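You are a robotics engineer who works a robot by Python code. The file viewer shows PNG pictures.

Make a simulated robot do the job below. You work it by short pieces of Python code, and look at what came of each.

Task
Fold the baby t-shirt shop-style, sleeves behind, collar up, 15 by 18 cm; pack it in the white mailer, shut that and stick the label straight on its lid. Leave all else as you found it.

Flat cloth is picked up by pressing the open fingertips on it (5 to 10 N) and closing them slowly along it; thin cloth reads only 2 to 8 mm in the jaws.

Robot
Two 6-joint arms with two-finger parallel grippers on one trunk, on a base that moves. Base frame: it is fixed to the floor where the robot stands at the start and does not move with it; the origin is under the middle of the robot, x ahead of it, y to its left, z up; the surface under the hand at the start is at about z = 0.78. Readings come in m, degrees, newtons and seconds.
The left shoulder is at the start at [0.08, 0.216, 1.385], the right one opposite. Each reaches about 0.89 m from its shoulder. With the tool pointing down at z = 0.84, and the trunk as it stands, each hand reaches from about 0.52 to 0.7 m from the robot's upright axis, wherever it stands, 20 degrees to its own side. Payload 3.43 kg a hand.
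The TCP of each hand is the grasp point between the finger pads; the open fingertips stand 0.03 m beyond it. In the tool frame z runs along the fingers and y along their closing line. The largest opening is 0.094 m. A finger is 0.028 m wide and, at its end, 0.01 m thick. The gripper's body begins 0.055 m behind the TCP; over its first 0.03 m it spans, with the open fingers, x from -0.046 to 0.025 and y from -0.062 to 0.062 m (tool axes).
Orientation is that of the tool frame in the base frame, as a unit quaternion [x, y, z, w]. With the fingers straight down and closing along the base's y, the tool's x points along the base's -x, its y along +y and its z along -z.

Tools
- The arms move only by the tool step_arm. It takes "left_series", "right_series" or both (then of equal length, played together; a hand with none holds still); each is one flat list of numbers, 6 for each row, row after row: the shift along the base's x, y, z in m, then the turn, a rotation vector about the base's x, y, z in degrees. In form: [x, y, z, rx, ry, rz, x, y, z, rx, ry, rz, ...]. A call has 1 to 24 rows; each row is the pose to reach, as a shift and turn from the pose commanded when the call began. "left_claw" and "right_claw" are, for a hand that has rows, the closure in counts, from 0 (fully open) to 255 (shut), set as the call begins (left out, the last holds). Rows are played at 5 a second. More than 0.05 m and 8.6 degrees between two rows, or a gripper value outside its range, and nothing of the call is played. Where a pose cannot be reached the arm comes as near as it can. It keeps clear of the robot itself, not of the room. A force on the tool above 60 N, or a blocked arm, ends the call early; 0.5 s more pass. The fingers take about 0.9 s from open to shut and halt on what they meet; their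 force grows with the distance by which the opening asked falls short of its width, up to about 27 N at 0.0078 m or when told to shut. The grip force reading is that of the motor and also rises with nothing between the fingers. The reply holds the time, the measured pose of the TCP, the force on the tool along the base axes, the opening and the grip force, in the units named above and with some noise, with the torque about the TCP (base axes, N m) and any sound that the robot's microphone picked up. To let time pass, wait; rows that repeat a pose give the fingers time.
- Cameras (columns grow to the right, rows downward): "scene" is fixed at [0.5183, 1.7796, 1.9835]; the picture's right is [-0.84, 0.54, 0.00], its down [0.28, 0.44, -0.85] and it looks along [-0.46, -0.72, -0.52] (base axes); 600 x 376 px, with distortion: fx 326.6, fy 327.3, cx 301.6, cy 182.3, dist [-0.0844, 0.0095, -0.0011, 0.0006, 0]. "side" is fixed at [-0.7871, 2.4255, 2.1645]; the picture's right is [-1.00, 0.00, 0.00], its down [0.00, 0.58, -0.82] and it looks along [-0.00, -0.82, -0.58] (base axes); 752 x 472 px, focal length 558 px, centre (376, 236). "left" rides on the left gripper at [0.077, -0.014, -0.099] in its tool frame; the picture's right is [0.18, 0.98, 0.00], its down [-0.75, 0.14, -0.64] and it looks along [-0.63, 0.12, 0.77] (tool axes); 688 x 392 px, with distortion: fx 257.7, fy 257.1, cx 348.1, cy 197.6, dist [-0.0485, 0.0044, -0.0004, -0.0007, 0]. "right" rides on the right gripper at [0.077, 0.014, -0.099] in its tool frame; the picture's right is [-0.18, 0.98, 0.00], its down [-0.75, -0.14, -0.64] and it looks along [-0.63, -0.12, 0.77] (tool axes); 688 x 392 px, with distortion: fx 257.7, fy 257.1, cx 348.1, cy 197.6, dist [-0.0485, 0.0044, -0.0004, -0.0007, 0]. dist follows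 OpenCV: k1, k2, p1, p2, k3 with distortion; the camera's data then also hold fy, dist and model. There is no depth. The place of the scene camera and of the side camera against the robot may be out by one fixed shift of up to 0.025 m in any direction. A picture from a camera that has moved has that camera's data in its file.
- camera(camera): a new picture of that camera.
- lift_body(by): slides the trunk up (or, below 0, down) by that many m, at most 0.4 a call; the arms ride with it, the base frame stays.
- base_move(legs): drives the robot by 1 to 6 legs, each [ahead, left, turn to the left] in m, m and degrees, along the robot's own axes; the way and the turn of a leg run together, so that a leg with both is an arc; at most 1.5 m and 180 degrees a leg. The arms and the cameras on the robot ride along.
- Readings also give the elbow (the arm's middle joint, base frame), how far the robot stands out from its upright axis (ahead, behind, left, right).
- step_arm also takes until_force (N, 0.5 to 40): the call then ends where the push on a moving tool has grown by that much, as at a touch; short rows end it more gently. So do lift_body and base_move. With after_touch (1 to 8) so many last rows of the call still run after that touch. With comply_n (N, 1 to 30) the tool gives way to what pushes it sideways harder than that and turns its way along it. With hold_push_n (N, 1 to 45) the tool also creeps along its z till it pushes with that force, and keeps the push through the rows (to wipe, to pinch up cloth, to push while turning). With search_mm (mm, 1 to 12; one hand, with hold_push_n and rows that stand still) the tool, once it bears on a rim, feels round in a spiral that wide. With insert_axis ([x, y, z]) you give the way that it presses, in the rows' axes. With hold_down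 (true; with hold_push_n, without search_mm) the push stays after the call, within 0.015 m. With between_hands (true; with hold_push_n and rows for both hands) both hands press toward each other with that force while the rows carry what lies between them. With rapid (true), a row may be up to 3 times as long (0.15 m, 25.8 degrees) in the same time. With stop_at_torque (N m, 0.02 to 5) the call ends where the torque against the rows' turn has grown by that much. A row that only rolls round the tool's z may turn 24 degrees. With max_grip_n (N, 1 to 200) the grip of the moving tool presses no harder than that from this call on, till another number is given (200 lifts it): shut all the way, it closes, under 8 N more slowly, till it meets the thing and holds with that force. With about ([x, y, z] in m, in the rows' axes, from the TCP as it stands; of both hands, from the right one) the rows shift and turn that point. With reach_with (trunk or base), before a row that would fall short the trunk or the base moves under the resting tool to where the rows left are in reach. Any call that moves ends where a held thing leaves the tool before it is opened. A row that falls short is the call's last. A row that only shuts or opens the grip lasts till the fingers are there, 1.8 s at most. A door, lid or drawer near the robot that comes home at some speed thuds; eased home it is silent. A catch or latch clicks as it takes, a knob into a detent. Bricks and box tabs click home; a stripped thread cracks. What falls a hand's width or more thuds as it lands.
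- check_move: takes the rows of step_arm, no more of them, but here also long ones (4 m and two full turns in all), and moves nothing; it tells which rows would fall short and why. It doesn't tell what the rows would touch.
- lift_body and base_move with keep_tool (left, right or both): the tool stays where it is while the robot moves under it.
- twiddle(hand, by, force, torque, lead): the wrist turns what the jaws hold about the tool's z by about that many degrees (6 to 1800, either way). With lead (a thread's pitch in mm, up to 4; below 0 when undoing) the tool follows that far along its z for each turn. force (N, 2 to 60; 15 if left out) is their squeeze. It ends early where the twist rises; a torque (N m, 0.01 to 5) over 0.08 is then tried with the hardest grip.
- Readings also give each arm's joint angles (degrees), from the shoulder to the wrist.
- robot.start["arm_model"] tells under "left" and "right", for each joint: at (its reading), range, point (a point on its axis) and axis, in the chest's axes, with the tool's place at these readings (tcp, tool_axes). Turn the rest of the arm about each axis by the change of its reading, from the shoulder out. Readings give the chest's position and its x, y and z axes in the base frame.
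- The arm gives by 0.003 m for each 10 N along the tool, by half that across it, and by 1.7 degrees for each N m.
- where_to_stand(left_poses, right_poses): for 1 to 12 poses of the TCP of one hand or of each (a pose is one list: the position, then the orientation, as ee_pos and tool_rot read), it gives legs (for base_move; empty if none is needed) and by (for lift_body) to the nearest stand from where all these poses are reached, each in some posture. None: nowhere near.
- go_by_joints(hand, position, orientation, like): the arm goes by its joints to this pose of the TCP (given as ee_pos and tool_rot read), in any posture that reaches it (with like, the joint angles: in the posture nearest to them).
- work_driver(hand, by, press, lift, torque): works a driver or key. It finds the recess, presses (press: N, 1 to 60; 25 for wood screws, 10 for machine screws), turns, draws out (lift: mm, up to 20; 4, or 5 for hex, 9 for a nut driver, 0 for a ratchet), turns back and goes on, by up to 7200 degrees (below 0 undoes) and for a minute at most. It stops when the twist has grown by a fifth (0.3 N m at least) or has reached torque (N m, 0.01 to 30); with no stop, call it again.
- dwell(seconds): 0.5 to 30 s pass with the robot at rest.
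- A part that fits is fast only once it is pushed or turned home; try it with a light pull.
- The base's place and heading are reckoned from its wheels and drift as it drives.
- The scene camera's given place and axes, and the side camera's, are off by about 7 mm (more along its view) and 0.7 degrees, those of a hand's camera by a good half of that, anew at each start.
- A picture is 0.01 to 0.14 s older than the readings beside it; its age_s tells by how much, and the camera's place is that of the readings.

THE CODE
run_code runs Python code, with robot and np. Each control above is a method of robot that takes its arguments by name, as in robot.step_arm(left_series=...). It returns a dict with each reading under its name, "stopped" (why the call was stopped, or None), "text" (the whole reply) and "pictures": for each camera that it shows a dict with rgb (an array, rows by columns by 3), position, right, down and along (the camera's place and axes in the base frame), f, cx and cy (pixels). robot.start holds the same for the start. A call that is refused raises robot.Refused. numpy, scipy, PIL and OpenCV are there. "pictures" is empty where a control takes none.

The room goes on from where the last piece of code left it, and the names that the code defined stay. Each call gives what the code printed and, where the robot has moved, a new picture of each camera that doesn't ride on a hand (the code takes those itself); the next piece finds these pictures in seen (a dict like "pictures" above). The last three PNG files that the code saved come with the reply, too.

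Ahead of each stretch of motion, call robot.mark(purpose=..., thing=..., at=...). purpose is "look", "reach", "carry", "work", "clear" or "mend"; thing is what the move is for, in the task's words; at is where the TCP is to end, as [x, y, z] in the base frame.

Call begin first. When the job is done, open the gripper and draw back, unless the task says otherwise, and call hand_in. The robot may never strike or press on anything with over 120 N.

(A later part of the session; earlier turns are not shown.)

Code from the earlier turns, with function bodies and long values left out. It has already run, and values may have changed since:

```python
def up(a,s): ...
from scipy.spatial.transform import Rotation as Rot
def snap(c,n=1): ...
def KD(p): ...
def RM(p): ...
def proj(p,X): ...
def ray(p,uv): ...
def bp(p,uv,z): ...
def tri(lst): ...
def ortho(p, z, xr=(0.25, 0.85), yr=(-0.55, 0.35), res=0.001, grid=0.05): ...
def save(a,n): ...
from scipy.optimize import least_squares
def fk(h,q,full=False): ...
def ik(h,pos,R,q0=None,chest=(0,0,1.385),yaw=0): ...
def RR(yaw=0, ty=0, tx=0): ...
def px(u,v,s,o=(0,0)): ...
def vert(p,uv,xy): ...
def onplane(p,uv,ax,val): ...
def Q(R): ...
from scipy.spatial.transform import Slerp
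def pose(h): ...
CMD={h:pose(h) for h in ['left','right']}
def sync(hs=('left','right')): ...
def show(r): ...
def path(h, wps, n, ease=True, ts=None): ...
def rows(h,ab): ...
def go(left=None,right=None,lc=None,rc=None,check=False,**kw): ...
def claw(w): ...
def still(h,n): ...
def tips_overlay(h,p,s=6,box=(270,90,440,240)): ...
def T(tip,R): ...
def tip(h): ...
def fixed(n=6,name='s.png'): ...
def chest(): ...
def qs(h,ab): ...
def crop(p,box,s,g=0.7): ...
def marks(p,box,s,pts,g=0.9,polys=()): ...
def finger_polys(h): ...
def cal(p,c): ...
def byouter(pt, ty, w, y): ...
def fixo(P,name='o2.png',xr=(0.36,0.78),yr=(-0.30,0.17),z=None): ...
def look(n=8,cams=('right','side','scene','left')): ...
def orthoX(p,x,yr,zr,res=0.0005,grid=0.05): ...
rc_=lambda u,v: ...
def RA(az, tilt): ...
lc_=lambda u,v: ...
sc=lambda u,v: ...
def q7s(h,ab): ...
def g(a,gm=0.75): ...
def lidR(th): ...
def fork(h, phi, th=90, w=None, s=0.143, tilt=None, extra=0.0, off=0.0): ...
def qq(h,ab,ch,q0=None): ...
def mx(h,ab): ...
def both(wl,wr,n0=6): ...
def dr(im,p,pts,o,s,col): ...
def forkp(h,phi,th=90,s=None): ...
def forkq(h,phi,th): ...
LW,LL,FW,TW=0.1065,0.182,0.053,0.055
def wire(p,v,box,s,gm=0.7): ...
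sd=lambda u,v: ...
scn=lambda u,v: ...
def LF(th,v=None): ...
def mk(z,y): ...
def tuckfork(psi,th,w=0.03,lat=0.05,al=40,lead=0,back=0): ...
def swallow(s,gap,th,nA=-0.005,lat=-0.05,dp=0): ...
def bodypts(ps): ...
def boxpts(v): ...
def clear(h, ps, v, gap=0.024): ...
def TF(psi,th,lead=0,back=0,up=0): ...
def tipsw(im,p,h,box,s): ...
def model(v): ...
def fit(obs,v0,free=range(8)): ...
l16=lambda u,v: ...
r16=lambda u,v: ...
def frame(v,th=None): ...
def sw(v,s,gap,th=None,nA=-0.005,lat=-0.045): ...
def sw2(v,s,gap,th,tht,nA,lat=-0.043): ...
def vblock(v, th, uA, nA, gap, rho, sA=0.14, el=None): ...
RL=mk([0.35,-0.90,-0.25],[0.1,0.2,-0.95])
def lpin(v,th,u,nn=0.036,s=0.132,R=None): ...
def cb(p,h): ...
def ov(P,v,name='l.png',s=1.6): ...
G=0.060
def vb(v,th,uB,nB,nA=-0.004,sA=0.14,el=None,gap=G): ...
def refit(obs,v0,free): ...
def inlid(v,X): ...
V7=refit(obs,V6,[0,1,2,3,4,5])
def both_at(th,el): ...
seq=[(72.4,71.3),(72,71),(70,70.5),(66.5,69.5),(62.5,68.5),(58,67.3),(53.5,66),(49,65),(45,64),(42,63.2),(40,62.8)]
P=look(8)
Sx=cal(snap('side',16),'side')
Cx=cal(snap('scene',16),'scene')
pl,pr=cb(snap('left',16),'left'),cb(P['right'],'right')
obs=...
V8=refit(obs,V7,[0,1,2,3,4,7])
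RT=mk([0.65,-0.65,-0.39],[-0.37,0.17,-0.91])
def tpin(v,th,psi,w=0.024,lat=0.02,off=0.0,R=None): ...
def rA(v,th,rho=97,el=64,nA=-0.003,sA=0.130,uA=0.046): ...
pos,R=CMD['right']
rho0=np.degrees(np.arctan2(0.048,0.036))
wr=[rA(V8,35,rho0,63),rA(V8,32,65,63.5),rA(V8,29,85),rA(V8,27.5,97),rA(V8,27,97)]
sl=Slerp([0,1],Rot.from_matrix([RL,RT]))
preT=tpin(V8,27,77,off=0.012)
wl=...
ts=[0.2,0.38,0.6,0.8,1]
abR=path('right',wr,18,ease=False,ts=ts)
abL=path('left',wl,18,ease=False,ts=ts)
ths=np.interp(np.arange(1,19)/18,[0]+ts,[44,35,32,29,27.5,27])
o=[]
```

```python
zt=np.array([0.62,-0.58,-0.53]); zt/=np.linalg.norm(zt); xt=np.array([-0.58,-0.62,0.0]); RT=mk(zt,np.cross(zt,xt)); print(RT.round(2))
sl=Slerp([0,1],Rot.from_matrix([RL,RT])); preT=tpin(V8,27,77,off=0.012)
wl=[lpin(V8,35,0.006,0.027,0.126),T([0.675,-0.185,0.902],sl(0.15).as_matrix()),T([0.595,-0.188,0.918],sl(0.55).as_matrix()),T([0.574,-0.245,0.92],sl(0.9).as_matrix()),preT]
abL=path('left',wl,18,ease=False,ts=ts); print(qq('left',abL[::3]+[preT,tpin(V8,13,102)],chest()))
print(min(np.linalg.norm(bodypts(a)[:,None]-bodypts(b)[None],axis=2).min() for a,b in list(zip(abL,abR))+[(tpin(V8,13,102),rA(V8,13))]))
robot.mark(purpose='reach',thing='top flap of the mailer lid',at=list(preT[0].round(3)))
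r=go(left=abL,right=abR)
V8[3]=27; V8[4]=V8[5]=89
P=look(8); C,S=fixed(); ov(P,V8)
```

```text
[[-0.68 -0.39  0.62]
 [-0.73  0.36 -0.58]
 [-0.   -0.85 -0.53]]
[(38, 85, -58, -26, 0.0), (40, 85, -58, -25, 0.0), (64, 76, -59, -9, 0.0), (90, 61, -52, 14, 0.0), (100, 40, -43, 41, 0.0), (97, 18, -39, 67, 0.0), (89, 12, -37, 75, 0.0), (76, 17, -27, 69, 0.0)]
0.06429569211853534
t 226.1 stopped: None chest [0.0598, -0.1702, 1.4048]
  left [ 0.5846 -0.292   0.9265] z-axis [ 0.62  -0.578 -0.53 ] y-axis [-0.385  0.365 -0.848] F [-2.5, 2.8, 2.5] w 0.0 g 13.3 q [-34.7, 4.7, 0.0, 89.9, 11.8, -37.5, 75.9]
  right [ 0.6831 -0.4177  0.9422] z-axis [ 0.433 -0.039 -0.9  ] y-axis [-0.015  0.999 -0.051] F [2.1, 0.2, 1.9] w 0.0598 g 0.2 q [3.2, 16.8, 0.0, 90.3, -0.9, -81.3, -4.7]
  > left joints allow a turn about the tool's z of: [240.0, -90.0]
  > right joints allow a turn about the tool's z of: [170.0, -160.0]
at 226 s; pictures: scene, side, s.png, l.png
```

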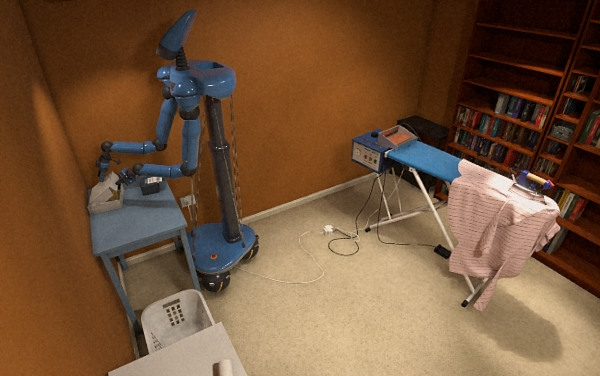

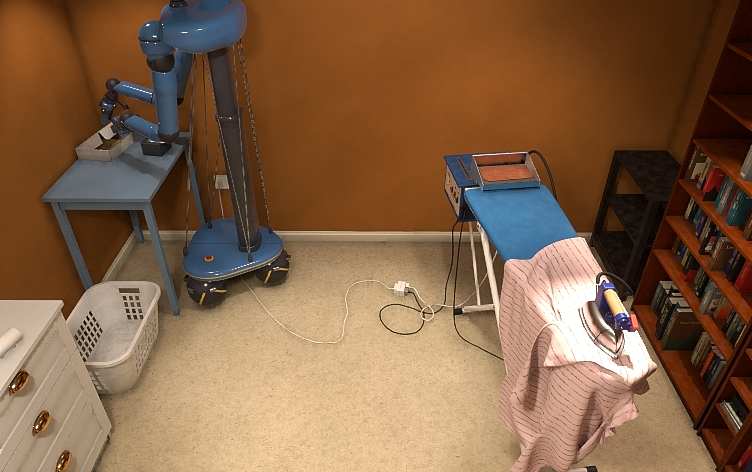

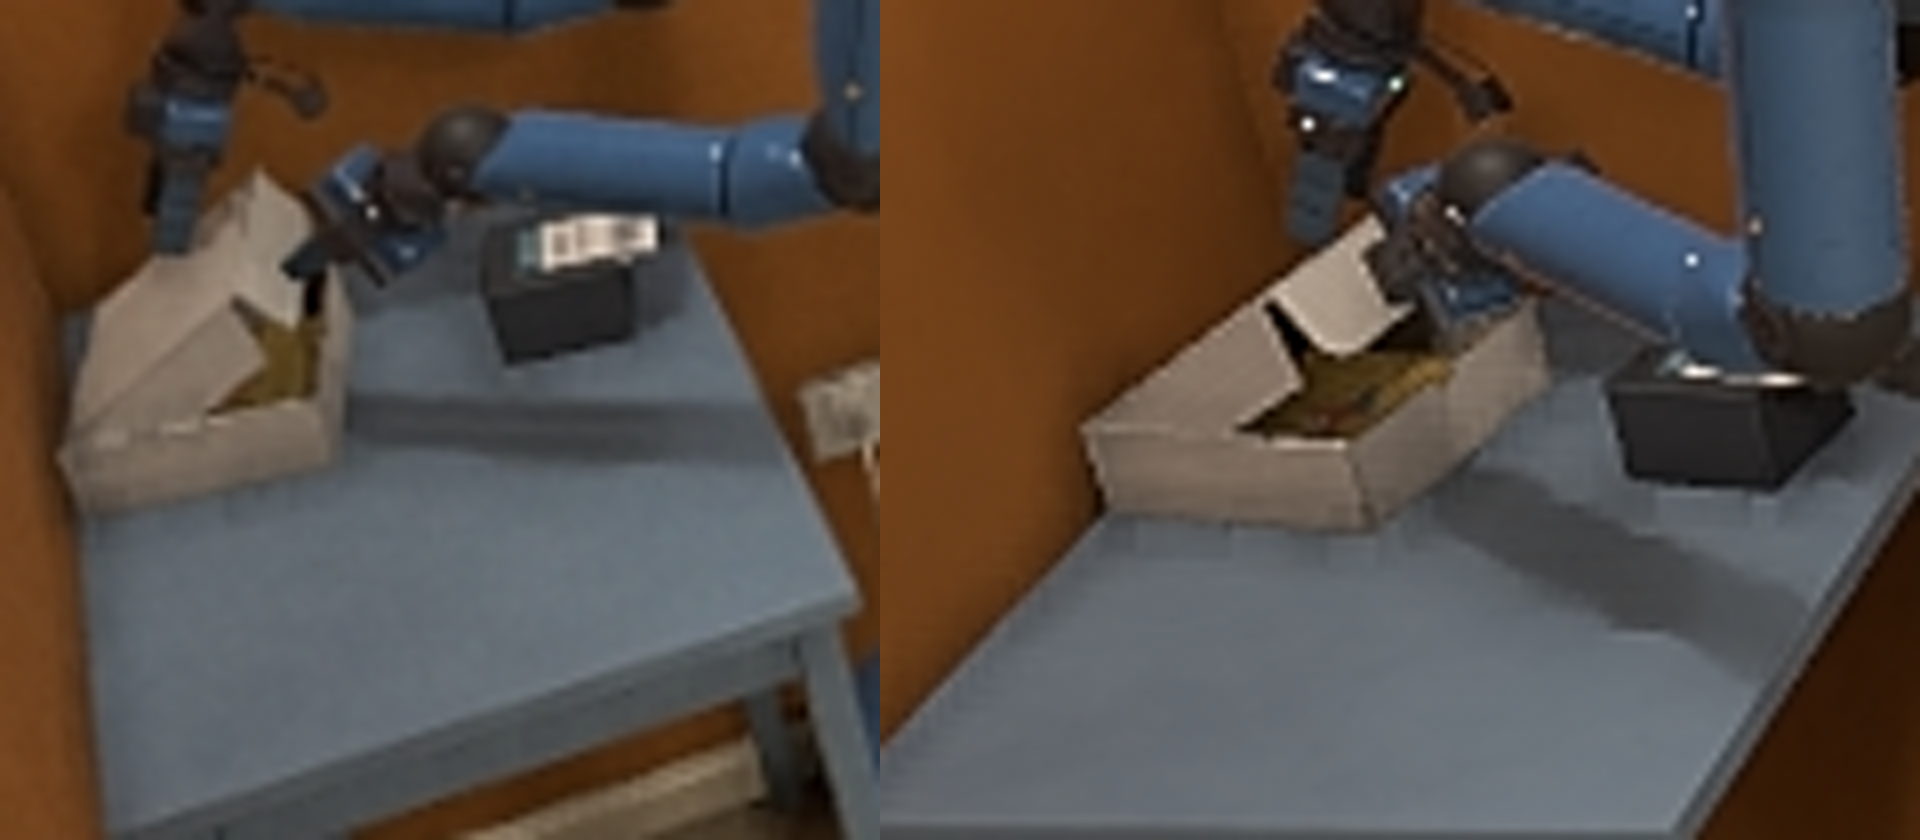

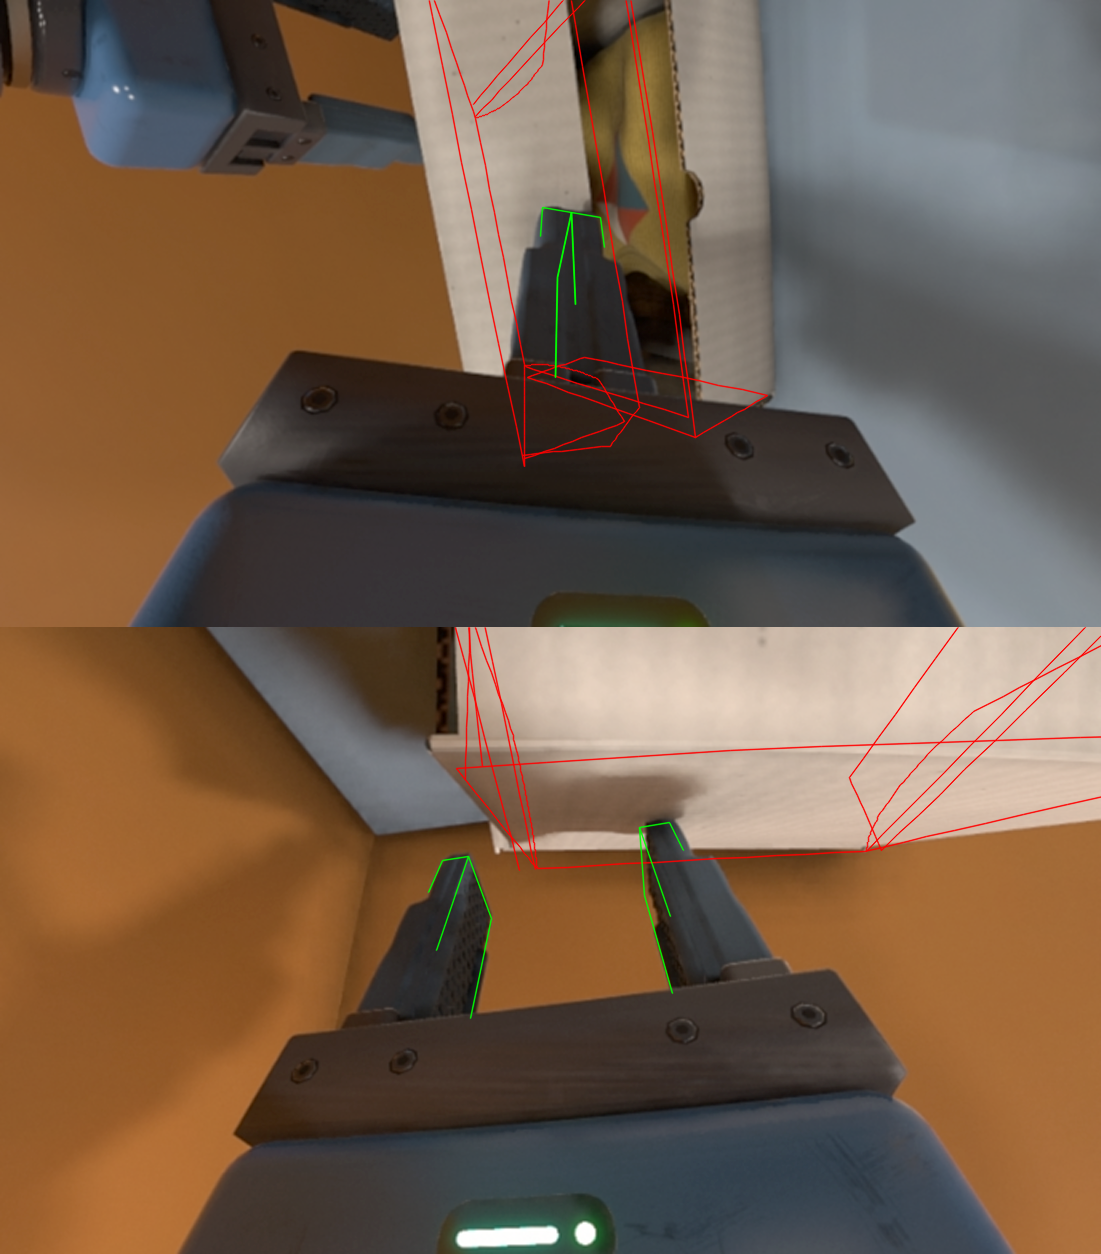

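```python
Sx=cal(snap('side',16),'side'); Cx=cal(snap('scene',16),'scene'); pl,pr=cb(P['left'],'left'),cb(P['right'],'right')
obs=[(Sx,'flb',sd(1370,531)),(Sx,'tl',sd(1267,297)),(Sx,'flo',sd(1352,447)),(Sx,'blb',sd(1104,512)),(Sx,'blo',sd(1082,427)),(Sx,'frb',sd(1549,380)),(Sx,'lt',sd(1302,380)),(Cx,'flb',scn(333,463)),(Cx,'blb',scn(80,515)),(Cx,'tr',scn(260,170)),(Cx,'tl',scn(232,297)),
     (pr,'bro',r16(497,851)),(pr,'tr',r16(430,742)),(pr,'hl',r16(866,849)),(pl,'flb',l16(774,400))]
V8[3]=31; V8[2]=-10
V9=refit(obs,V8,[0,1,2,3,7])
pos,R=pose('right')
for nm,vv in (('A corner',(0.014,0.03,0.03)),('B corner',(0.014,-0.03,0.03))): print(nm,inlid(V9,pos+R@np.array(vv))+[LW,0,0])
pos,R=pose('left'); print('pin',inlid(V9,pos+R@np.array([-0.013,-0.009,0.03])))
ov(P,V9,'a.png')
save(np.hstack([wire(Sx,V9,(62,90,147,175),10),wire(Cx,V9,(70,145,155,230),10)]),'c.png')
```

```text
[ 0.7861 -0.348  -9.0624 31.7084 89.     89.     77.      1.2261] [0.8 0.7 1.4 1.2 1.7 0.8 1.3 1.4 0.1 1.4 1.  1.1 0.2 2.2 1.8]
A corner [ 0.0494  0.1106 -0.0029]
B corner [-0.0096  0.1032 -0.0108]
pin [0.0175 0.1851 0.0286]
at 226 s; pictures: a.png, c.png
```

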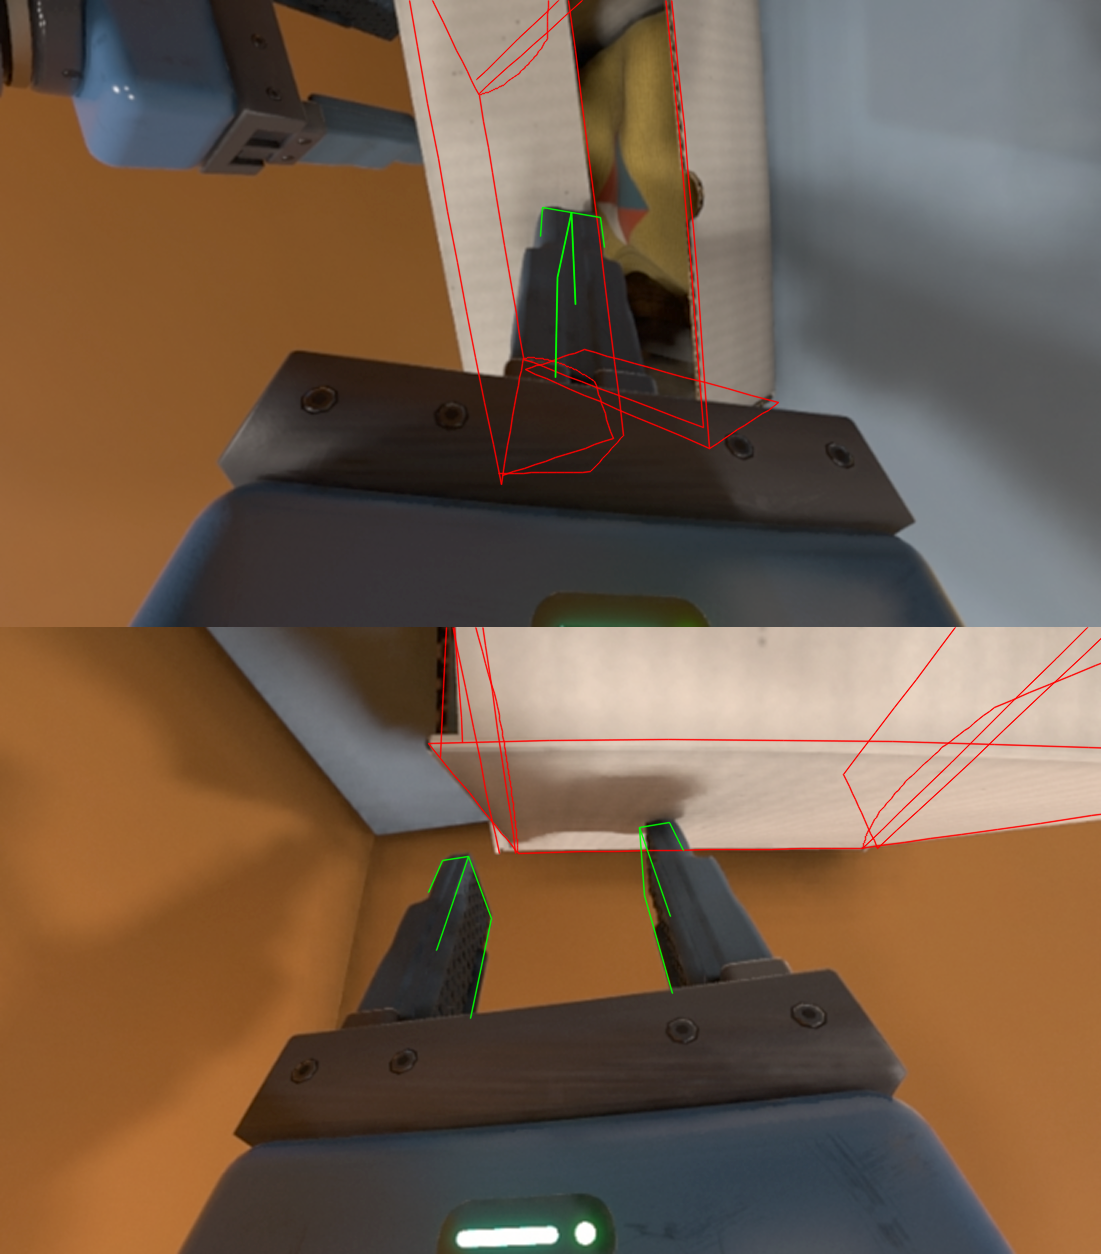

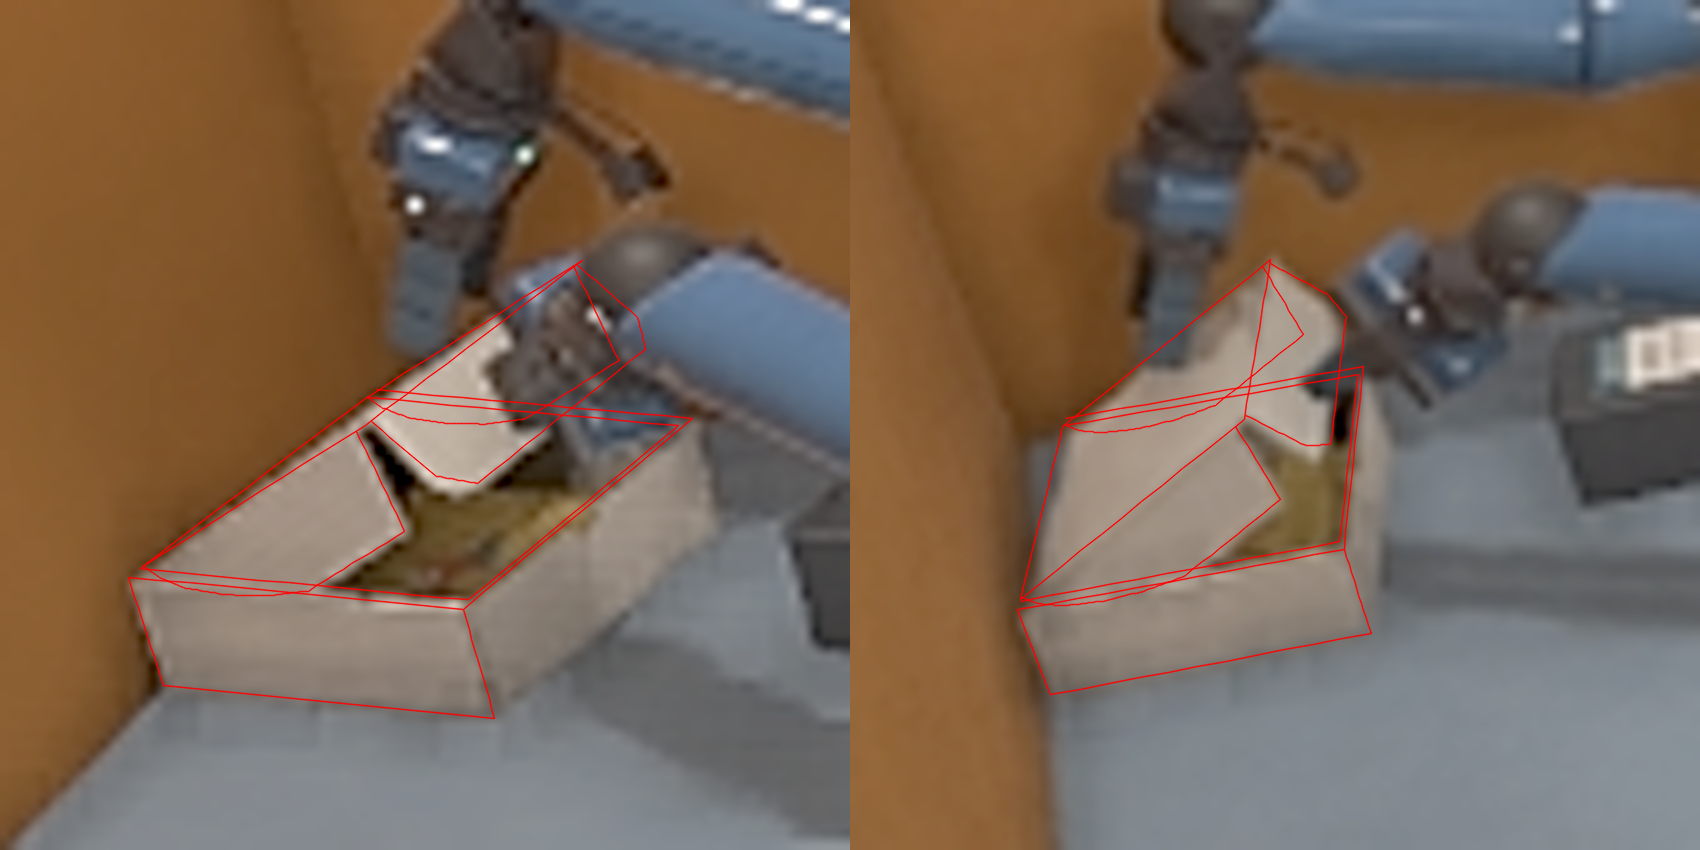

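```python
V9[7]=0; V9[3]=30.6; V9[0]=0.7845
pos,R=CMD['right']; Acor=np.array([0.014,0.03,0.03]); a0=inlid(V9,pos+R@Acor); print(a0); RA_=R
def rA2(v,th,a=None):
    a=a0 if a is None else a
    H,e,d,n=frame(v,th); return (H+e*a[0]+d*a[1]+n*a[2]-RA_@Acor,RA_)
print(inlid(V9,CMD['left'][0]+RT@np.array([-0.013,-0.009,0.03])))
seq=[(30,88),(29,94),(27.5,100),(26,104),(24.5,106),(23,107),(22,107)]
abL=[tpin(V9,t_,p_,w=0.028,lat=0.0175) for t_,p_ in seq]; abR=[rA2(V9,t_) for t_,p_ in seq]
print(abL[0][0]-CMD['left'][0],mx('left',abL),mx('right',abR))
robot.mark(purpose='work',thing='top flap of the mailer lid (tuck in)',at=list(tpin(V9,14,104,w=0.028,lat=0.0175)[0].round(3)))
r=go(left=abL,right=abR,until_force=12)
V9[3]=22; V9[6]=107
P=look(8); C,S=fixed(); ov(P,V9)
```

```text
[-0.0576  0.1124 -0.0052]
[0.0177 0.1864 0.0251]
[-0.001  -0.     -0.0049] (np.float64(0.006), np.float64(0.0)) (np.float64(0.003), 0)
t 228.1 stopped: None chest [0.0592, -0.17, 1.4047]
  left [ 0.5846 -0.2922  0.8943] z-axis [ 0.62  -0.578 -0.53 ] y-axis [-0.385  0.365 -0.848] F [-1.9, 0.8, 2.7] w 0.0 g 13.0 q [-34.6, 5.3, 0.0, 83.4, 13.9, -31.7, 73.2]
  right [ 0.6743 -0.4169  0.9276] z-axis [ 0.433 -0.039 -0.9  ] y-axis [-0.015  0.999 -0.051] F [1.6, -0.1, 3.8] w 0.0598 g 0.0 q [3.2, 15.1, 0.0, 90.1, -0.9, -79.4, -4.6]
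  > left joints allow a turn about the tool's z of: [240.0, -100.0]
  > right joints allow a turn about the tool's z of: [170.0, -160.0]
at 228 s; pictures: scene, side, s.png, l.png
```

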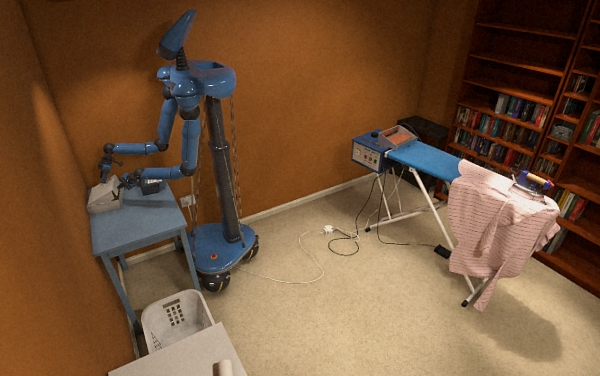

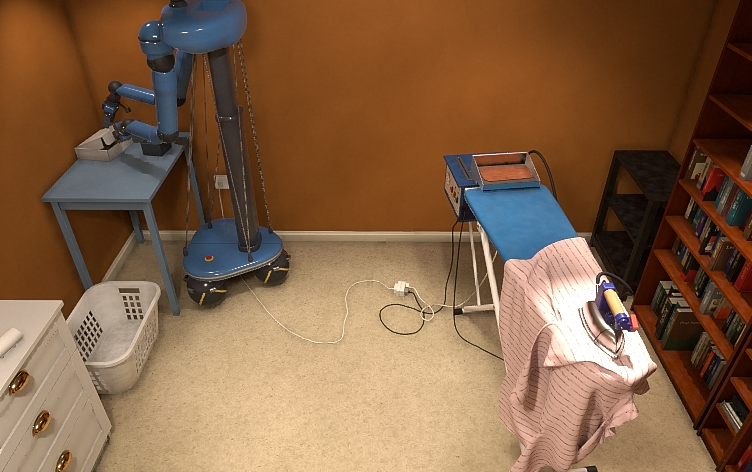

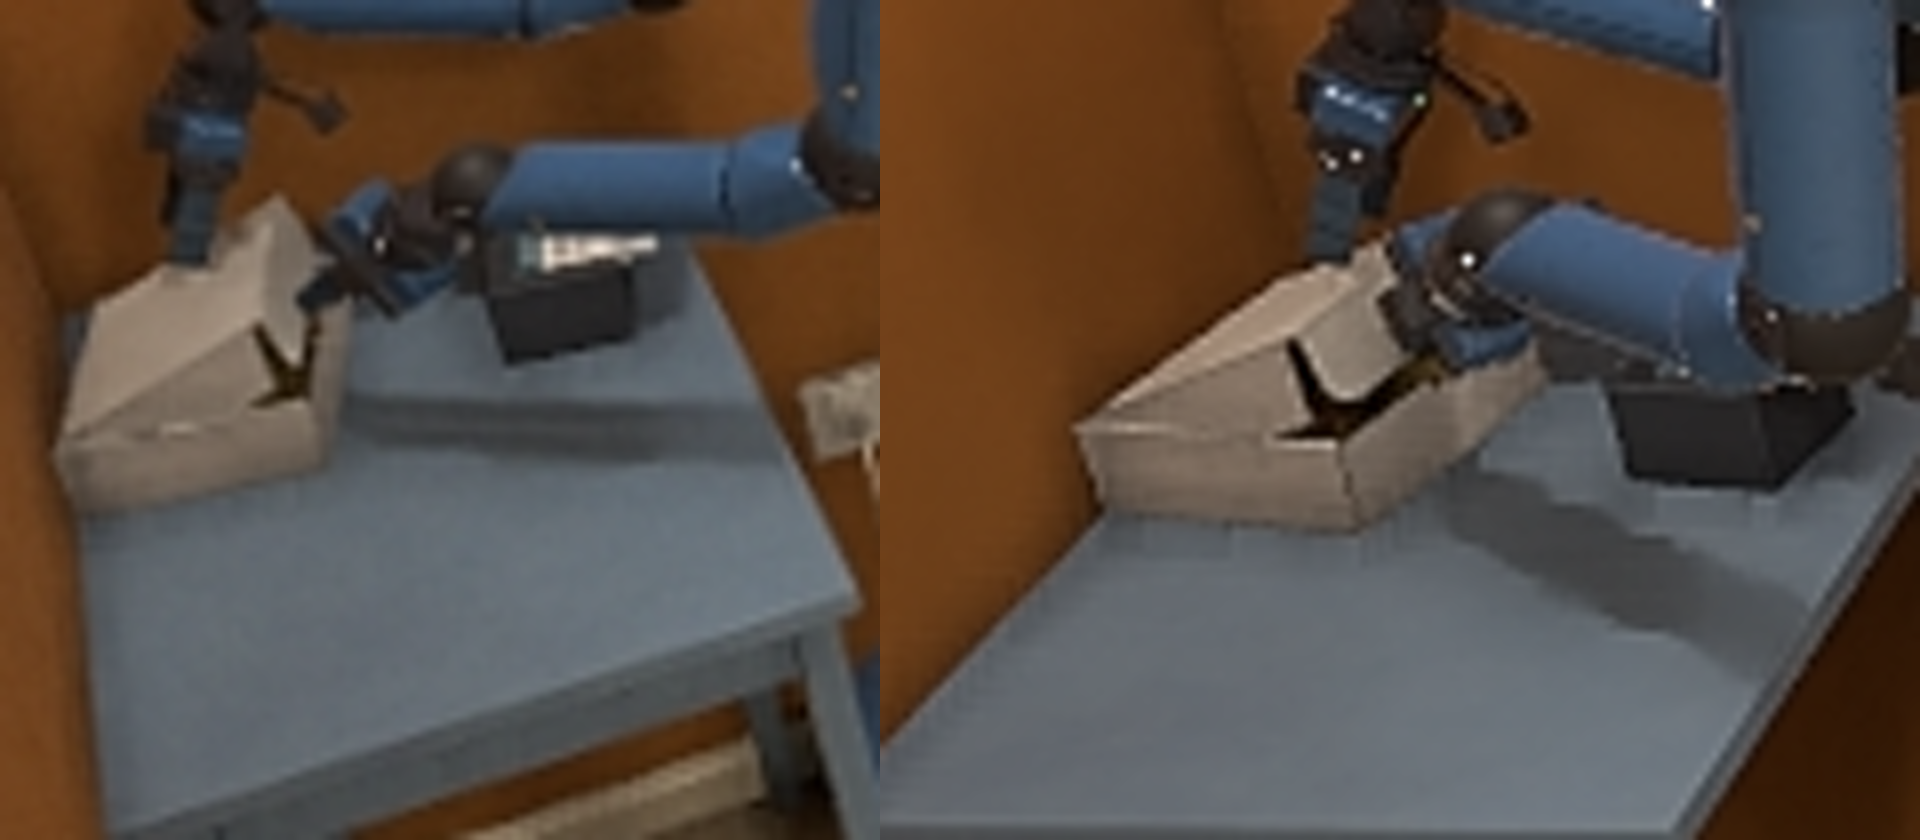

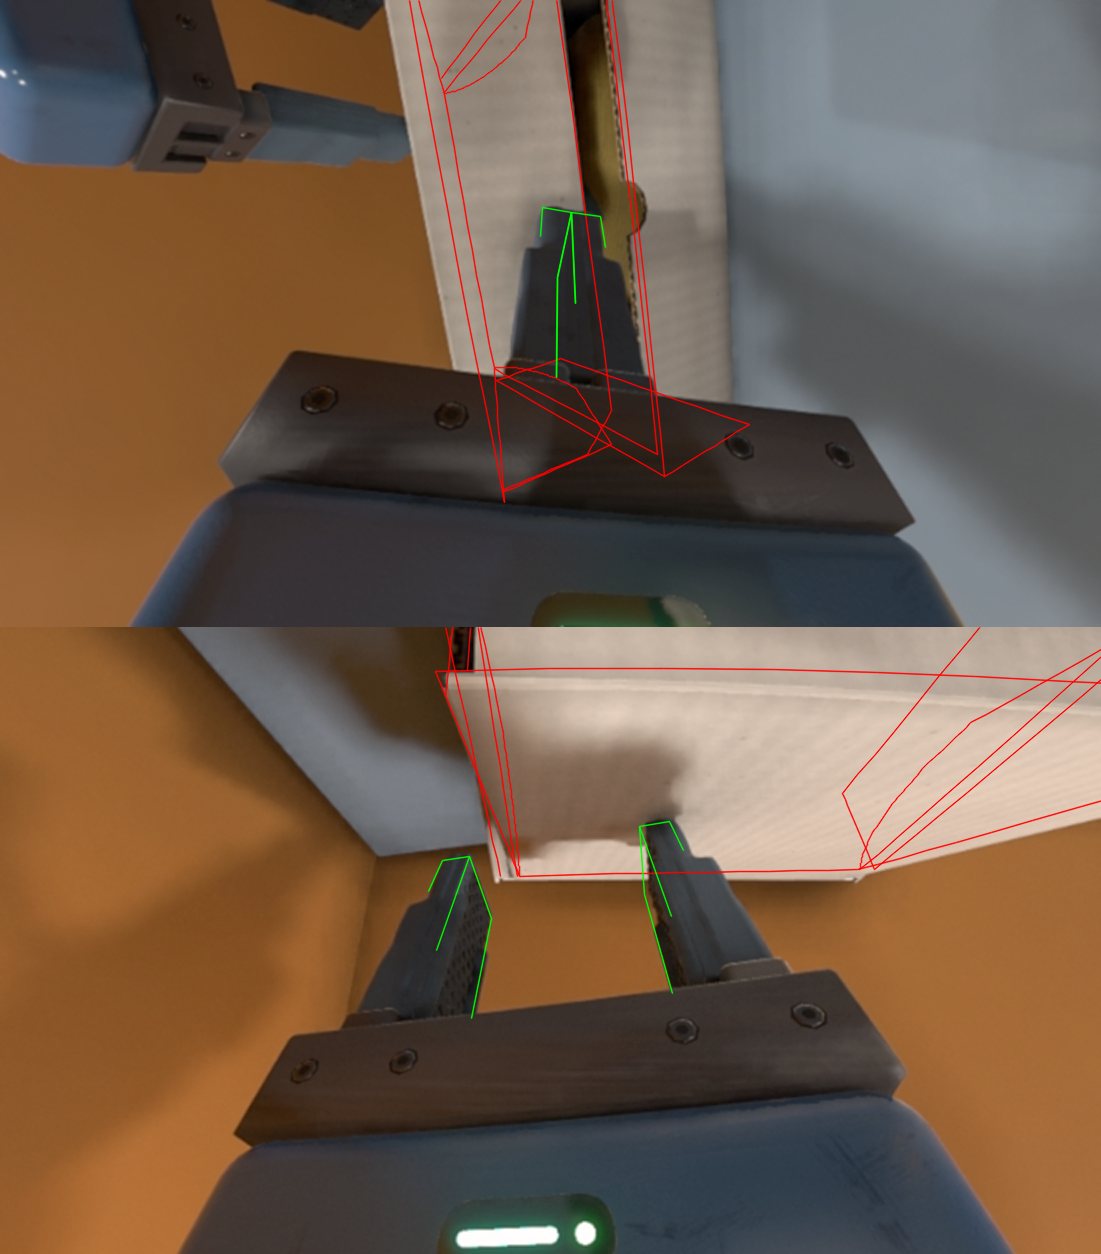

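```python
TW=0.057
def fit2(obs,lines,v0,free):
    free=list(free); v0=np.array(v0,float); sc=np.array([.02,.02,4,20,20,20,20,5])
    def f(x):
        v=v0.copy(); v[free]+=x*sc[free]; M,_=model(v); o=[]
        for p,k,uv in obs:
            d=ray(p,[uv])[0]; e=M[k]-np.array(p['position']); o+=list((e-d*(e@d))*1000/(2.5 if np.linalg.norm(e)>1 else 1.5))
        for p,(k1,k2),uv,off in lines:
            d=ray(p,[uv])[0]; nn=np.cross(M[k2]-M[k1],d); nn/=np.linalg.norm(nn); o.append(((M[k1]+np.array(off)-np.array(p['position']))@nn)*1000)
        return np.r_[o,0.3*x]
    s=least_squares(f,np.zeros(len(free)),loss='soft_l1'); v=v0.copy(); v[free]+=s.x*sc[free]; k=3*len(obs)
    print(v.round(4),np.linalg.norm(s.fun[:k].reshape(-1,3),axis=1).round(1),s.fun[k:k+len(lines)].round(1)); return v
Sx=cal(snap('side',16),'side'); Cx=cal(snap('scene',16),'scene'); pl,pr=cb(P['left'],'left'),cb(P['right'],'right')
obs=[(Sx,'flb',sd(1355,533)),(Sx,'flo',sd(1338,449)),(Sx,'blb',sd(1097,512)),(Sx,'blo',sd(1075,428)),(Sx,'tl',sd(1286,335)),(Cx,'flb',scn(325,467)),(Cx,'tr',scn(278,197)),(Cx,'tl',scn(252,323)),
     (pr,'bro',r16(495,882)),(pr,'tr',r16(447,678)),(pr,'hl',r16(857,879))]
Z=(0,0,0)
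lines=[(pl,('kl','kr'),l16(563,10),Z),(pl,('kl','kr'),l16(585,200),Z),(pl,('tl','tr'),l16(386,4),(0,0,0.003)),(pl,('tl','tr'),l16(454,366),(0,0,0.003)),
       (pl,('flo','fro'),l16(607,10),Z),(pl,('flo','fro'),l16(623,170),Z),(pl,('flb','frb'),l16(718,20),Z),(pl,('flb','frb'),l16(733,390),Z),(pr,('tl','tr'),r16(900,690),(0,0,0.001))]
V10=fit2(obs,lines,V9,[0,1,2,3,6])
M,_=model(V10); H,e,d,n=frame(V10,0); print('tip rel. hinge',((M['kl']-H)@d).round(4),M['kl'][2].round(4))
pos,R=pose('left'); print('pin',inlid(V10,pos+R@np.array([-0.013,-0.009,0.03])),inlid(V10,pose('right')[0]+pose('right')[1]@Acor))
ov(P,V10,'a.png')
save(np.hstack([wire(Sx,V10,(62,100,130,168),13),crop(Sx,(62,100,130,168),13)]),'c.png')
```

```text
[  0.7886  -0.3505 -10.5063  22.8103  89.      89.      99.058    0.    ] [1.5 1.1 1.2 1.1 1.2 1.3 1.2 0.6 2.2 1.7 3.9] [ 0.1 -0.1 -1.2 -1.3 -0.5 -0.7  0.4 -1.3  3.2]
tip rel. hinge 0.1813 0.8602
pin [0.0148 0.1807 0.0314] [-0.0583  0.1159 -0.0034]
at 228 s; pictures: a.png, c.png
```

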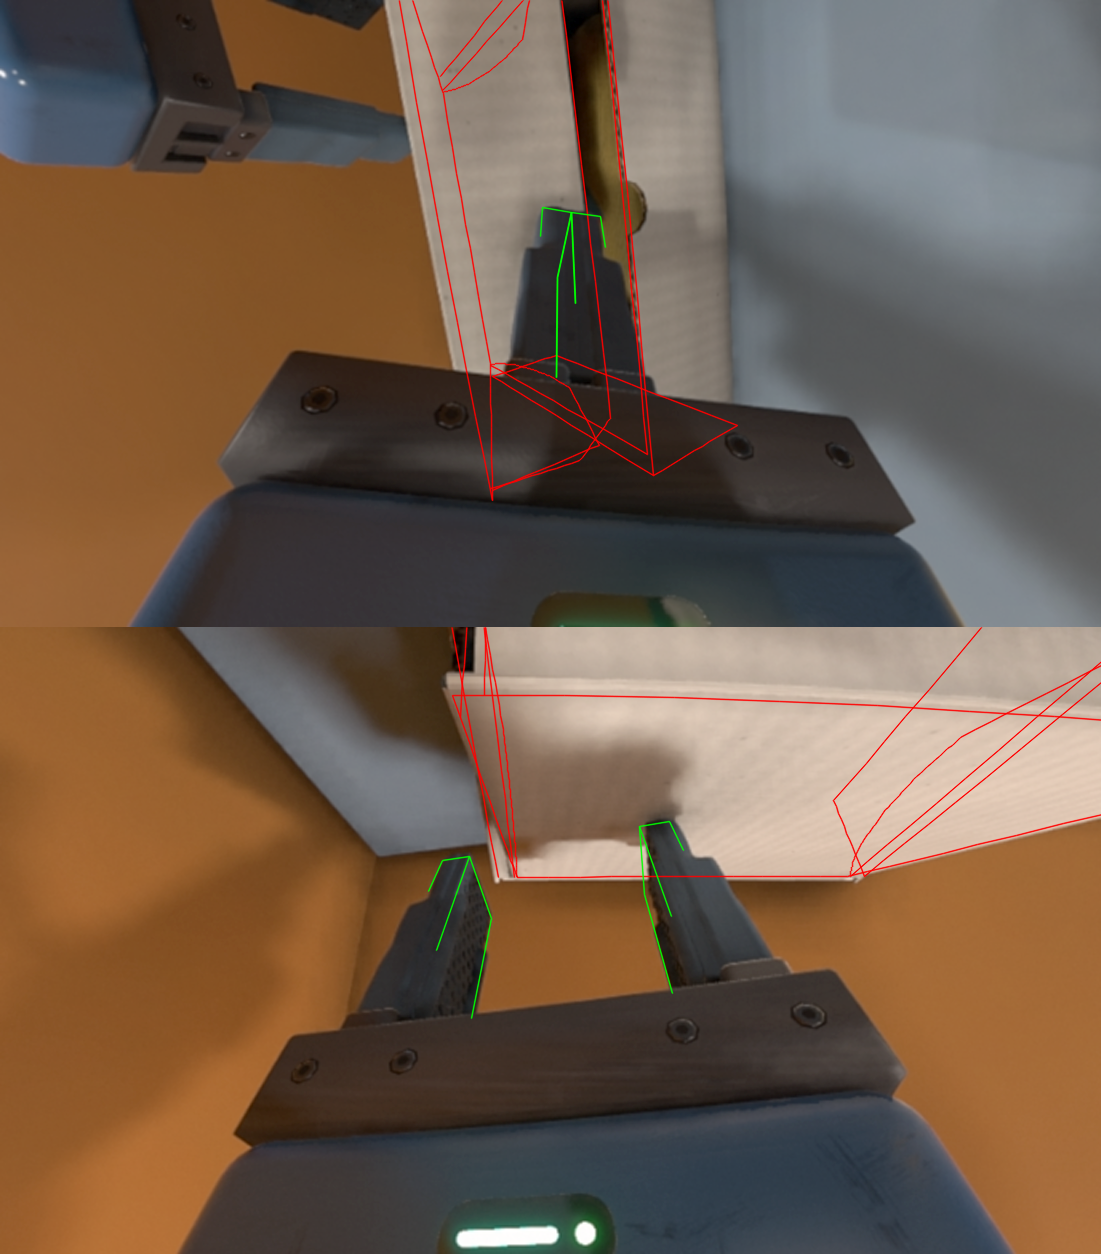

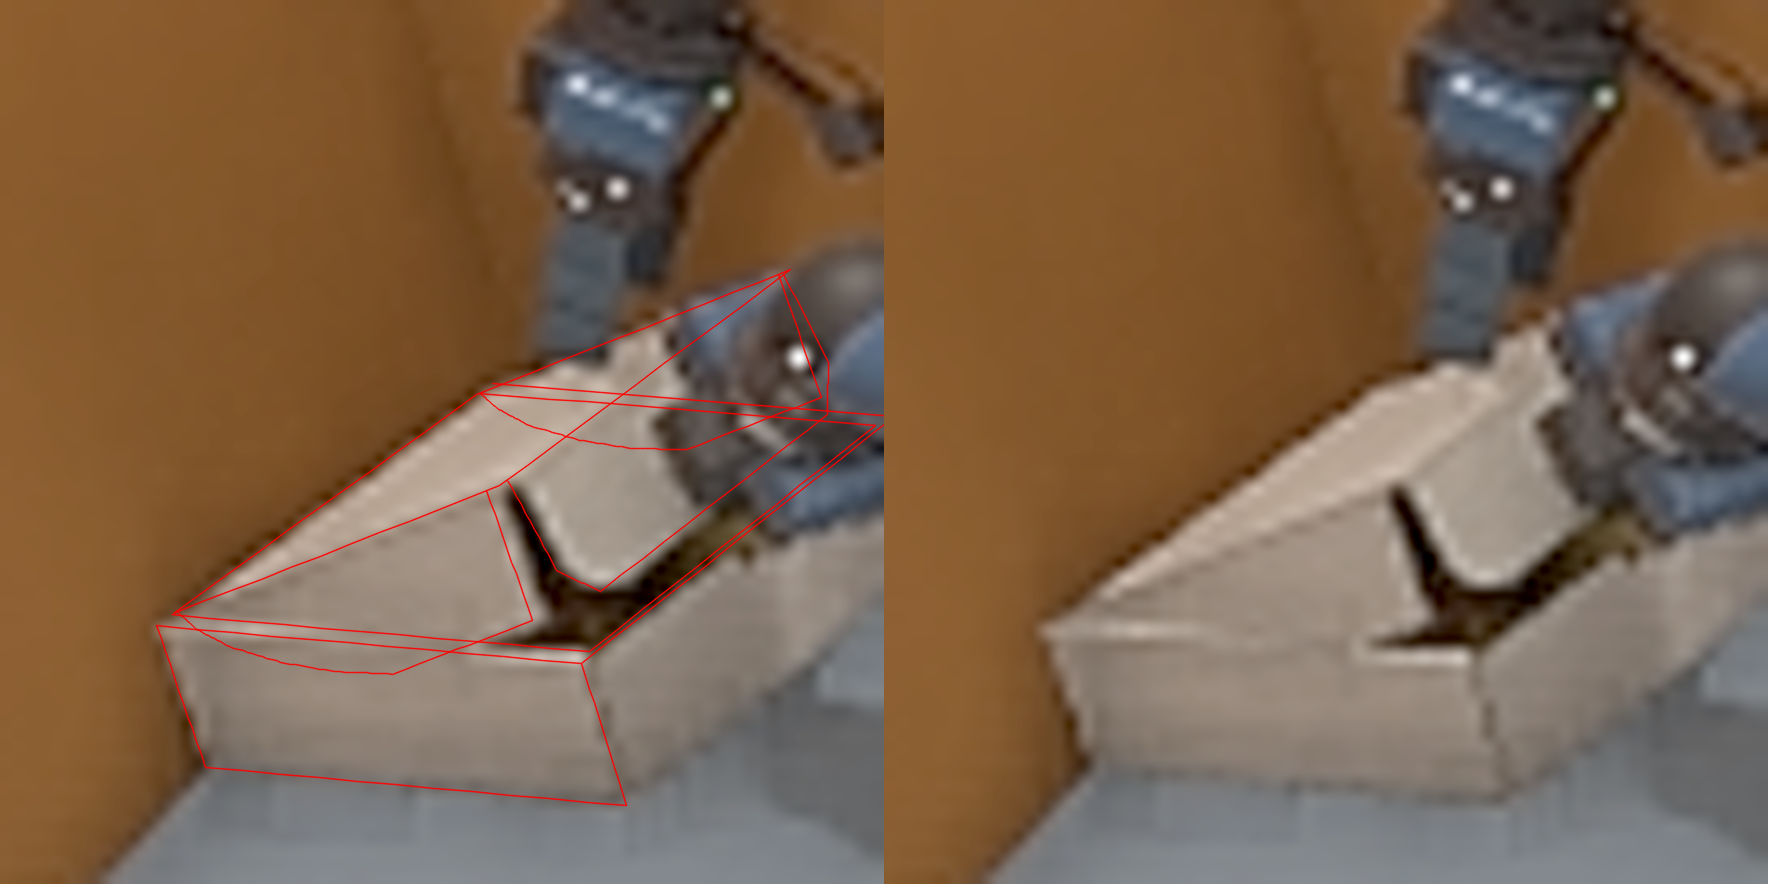

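```python
a1=inlid(V10,CMD['right'][0]+RA_@Acor); print(a1)
def pinat(v,th,s,nn,lat=0.015):
    H,e,d,n=frame(v,th); return T(H+d*s+n*nn+e*lat-RT@np.array([-0.013,-0.009,0]),RT)
seq=[(22.5,0.178,0.030),(22,0.1755,0.029),(20.8,0.174,0.028),(19.2,0.174,0.0275),(17.6,0.174,0.027),(16.2,0.174,0.0265),(15.3,0.174,0.026)]
abL=[pinat(V10,*s_) for s_ in seq]; abR=[rA2(V10,s_[0],a1) for s_ in seq]
print(abL[0][0]-CMD['left'][0])
r=go(left=abL,right=abR,until_force=9)
V10[3]=15.3; V10[6]=105
P=look(8); C,S=fixed(); ov(P,V10)
```

```text
[-0.0585  0.1152 -0.0024]
[ 0.0021 -0.0002 -0.0001]
t 229.8 stopped: None chest [0.0591, -0.1698, 1.4047]
  left [ 0.5878 -0.292   0.8739] z-axis [ 0.62  -0.578 -0.53 ] y-axis [-0.385  0.365 -0.848] F [-3.2, 2.7, 1.7] w 0.0 g 13.9 q [-34.4, 6.3, 0.0, 78.4, 16.1, -28.0, 70.7]
  right [ 0.6695 -0.4158  0.9155] z-axis [ 0.437 -0.037 -0.899] y-axis [-0.015  0.999 -0.049] F [2.1, 0.6, 4.3] w 0.0598 g 0.0 q [3.1, 14.0, 0.0, 89.4, -0.8, -77.5, -4.5]
  > left joints allow a turn about the tool's z of: [240.0, -100.0]
  > right joints allow a turn about the tool's z of: [170.0, -160.0]
at 230 s; pictures: scene, side, s.png, l.png
```

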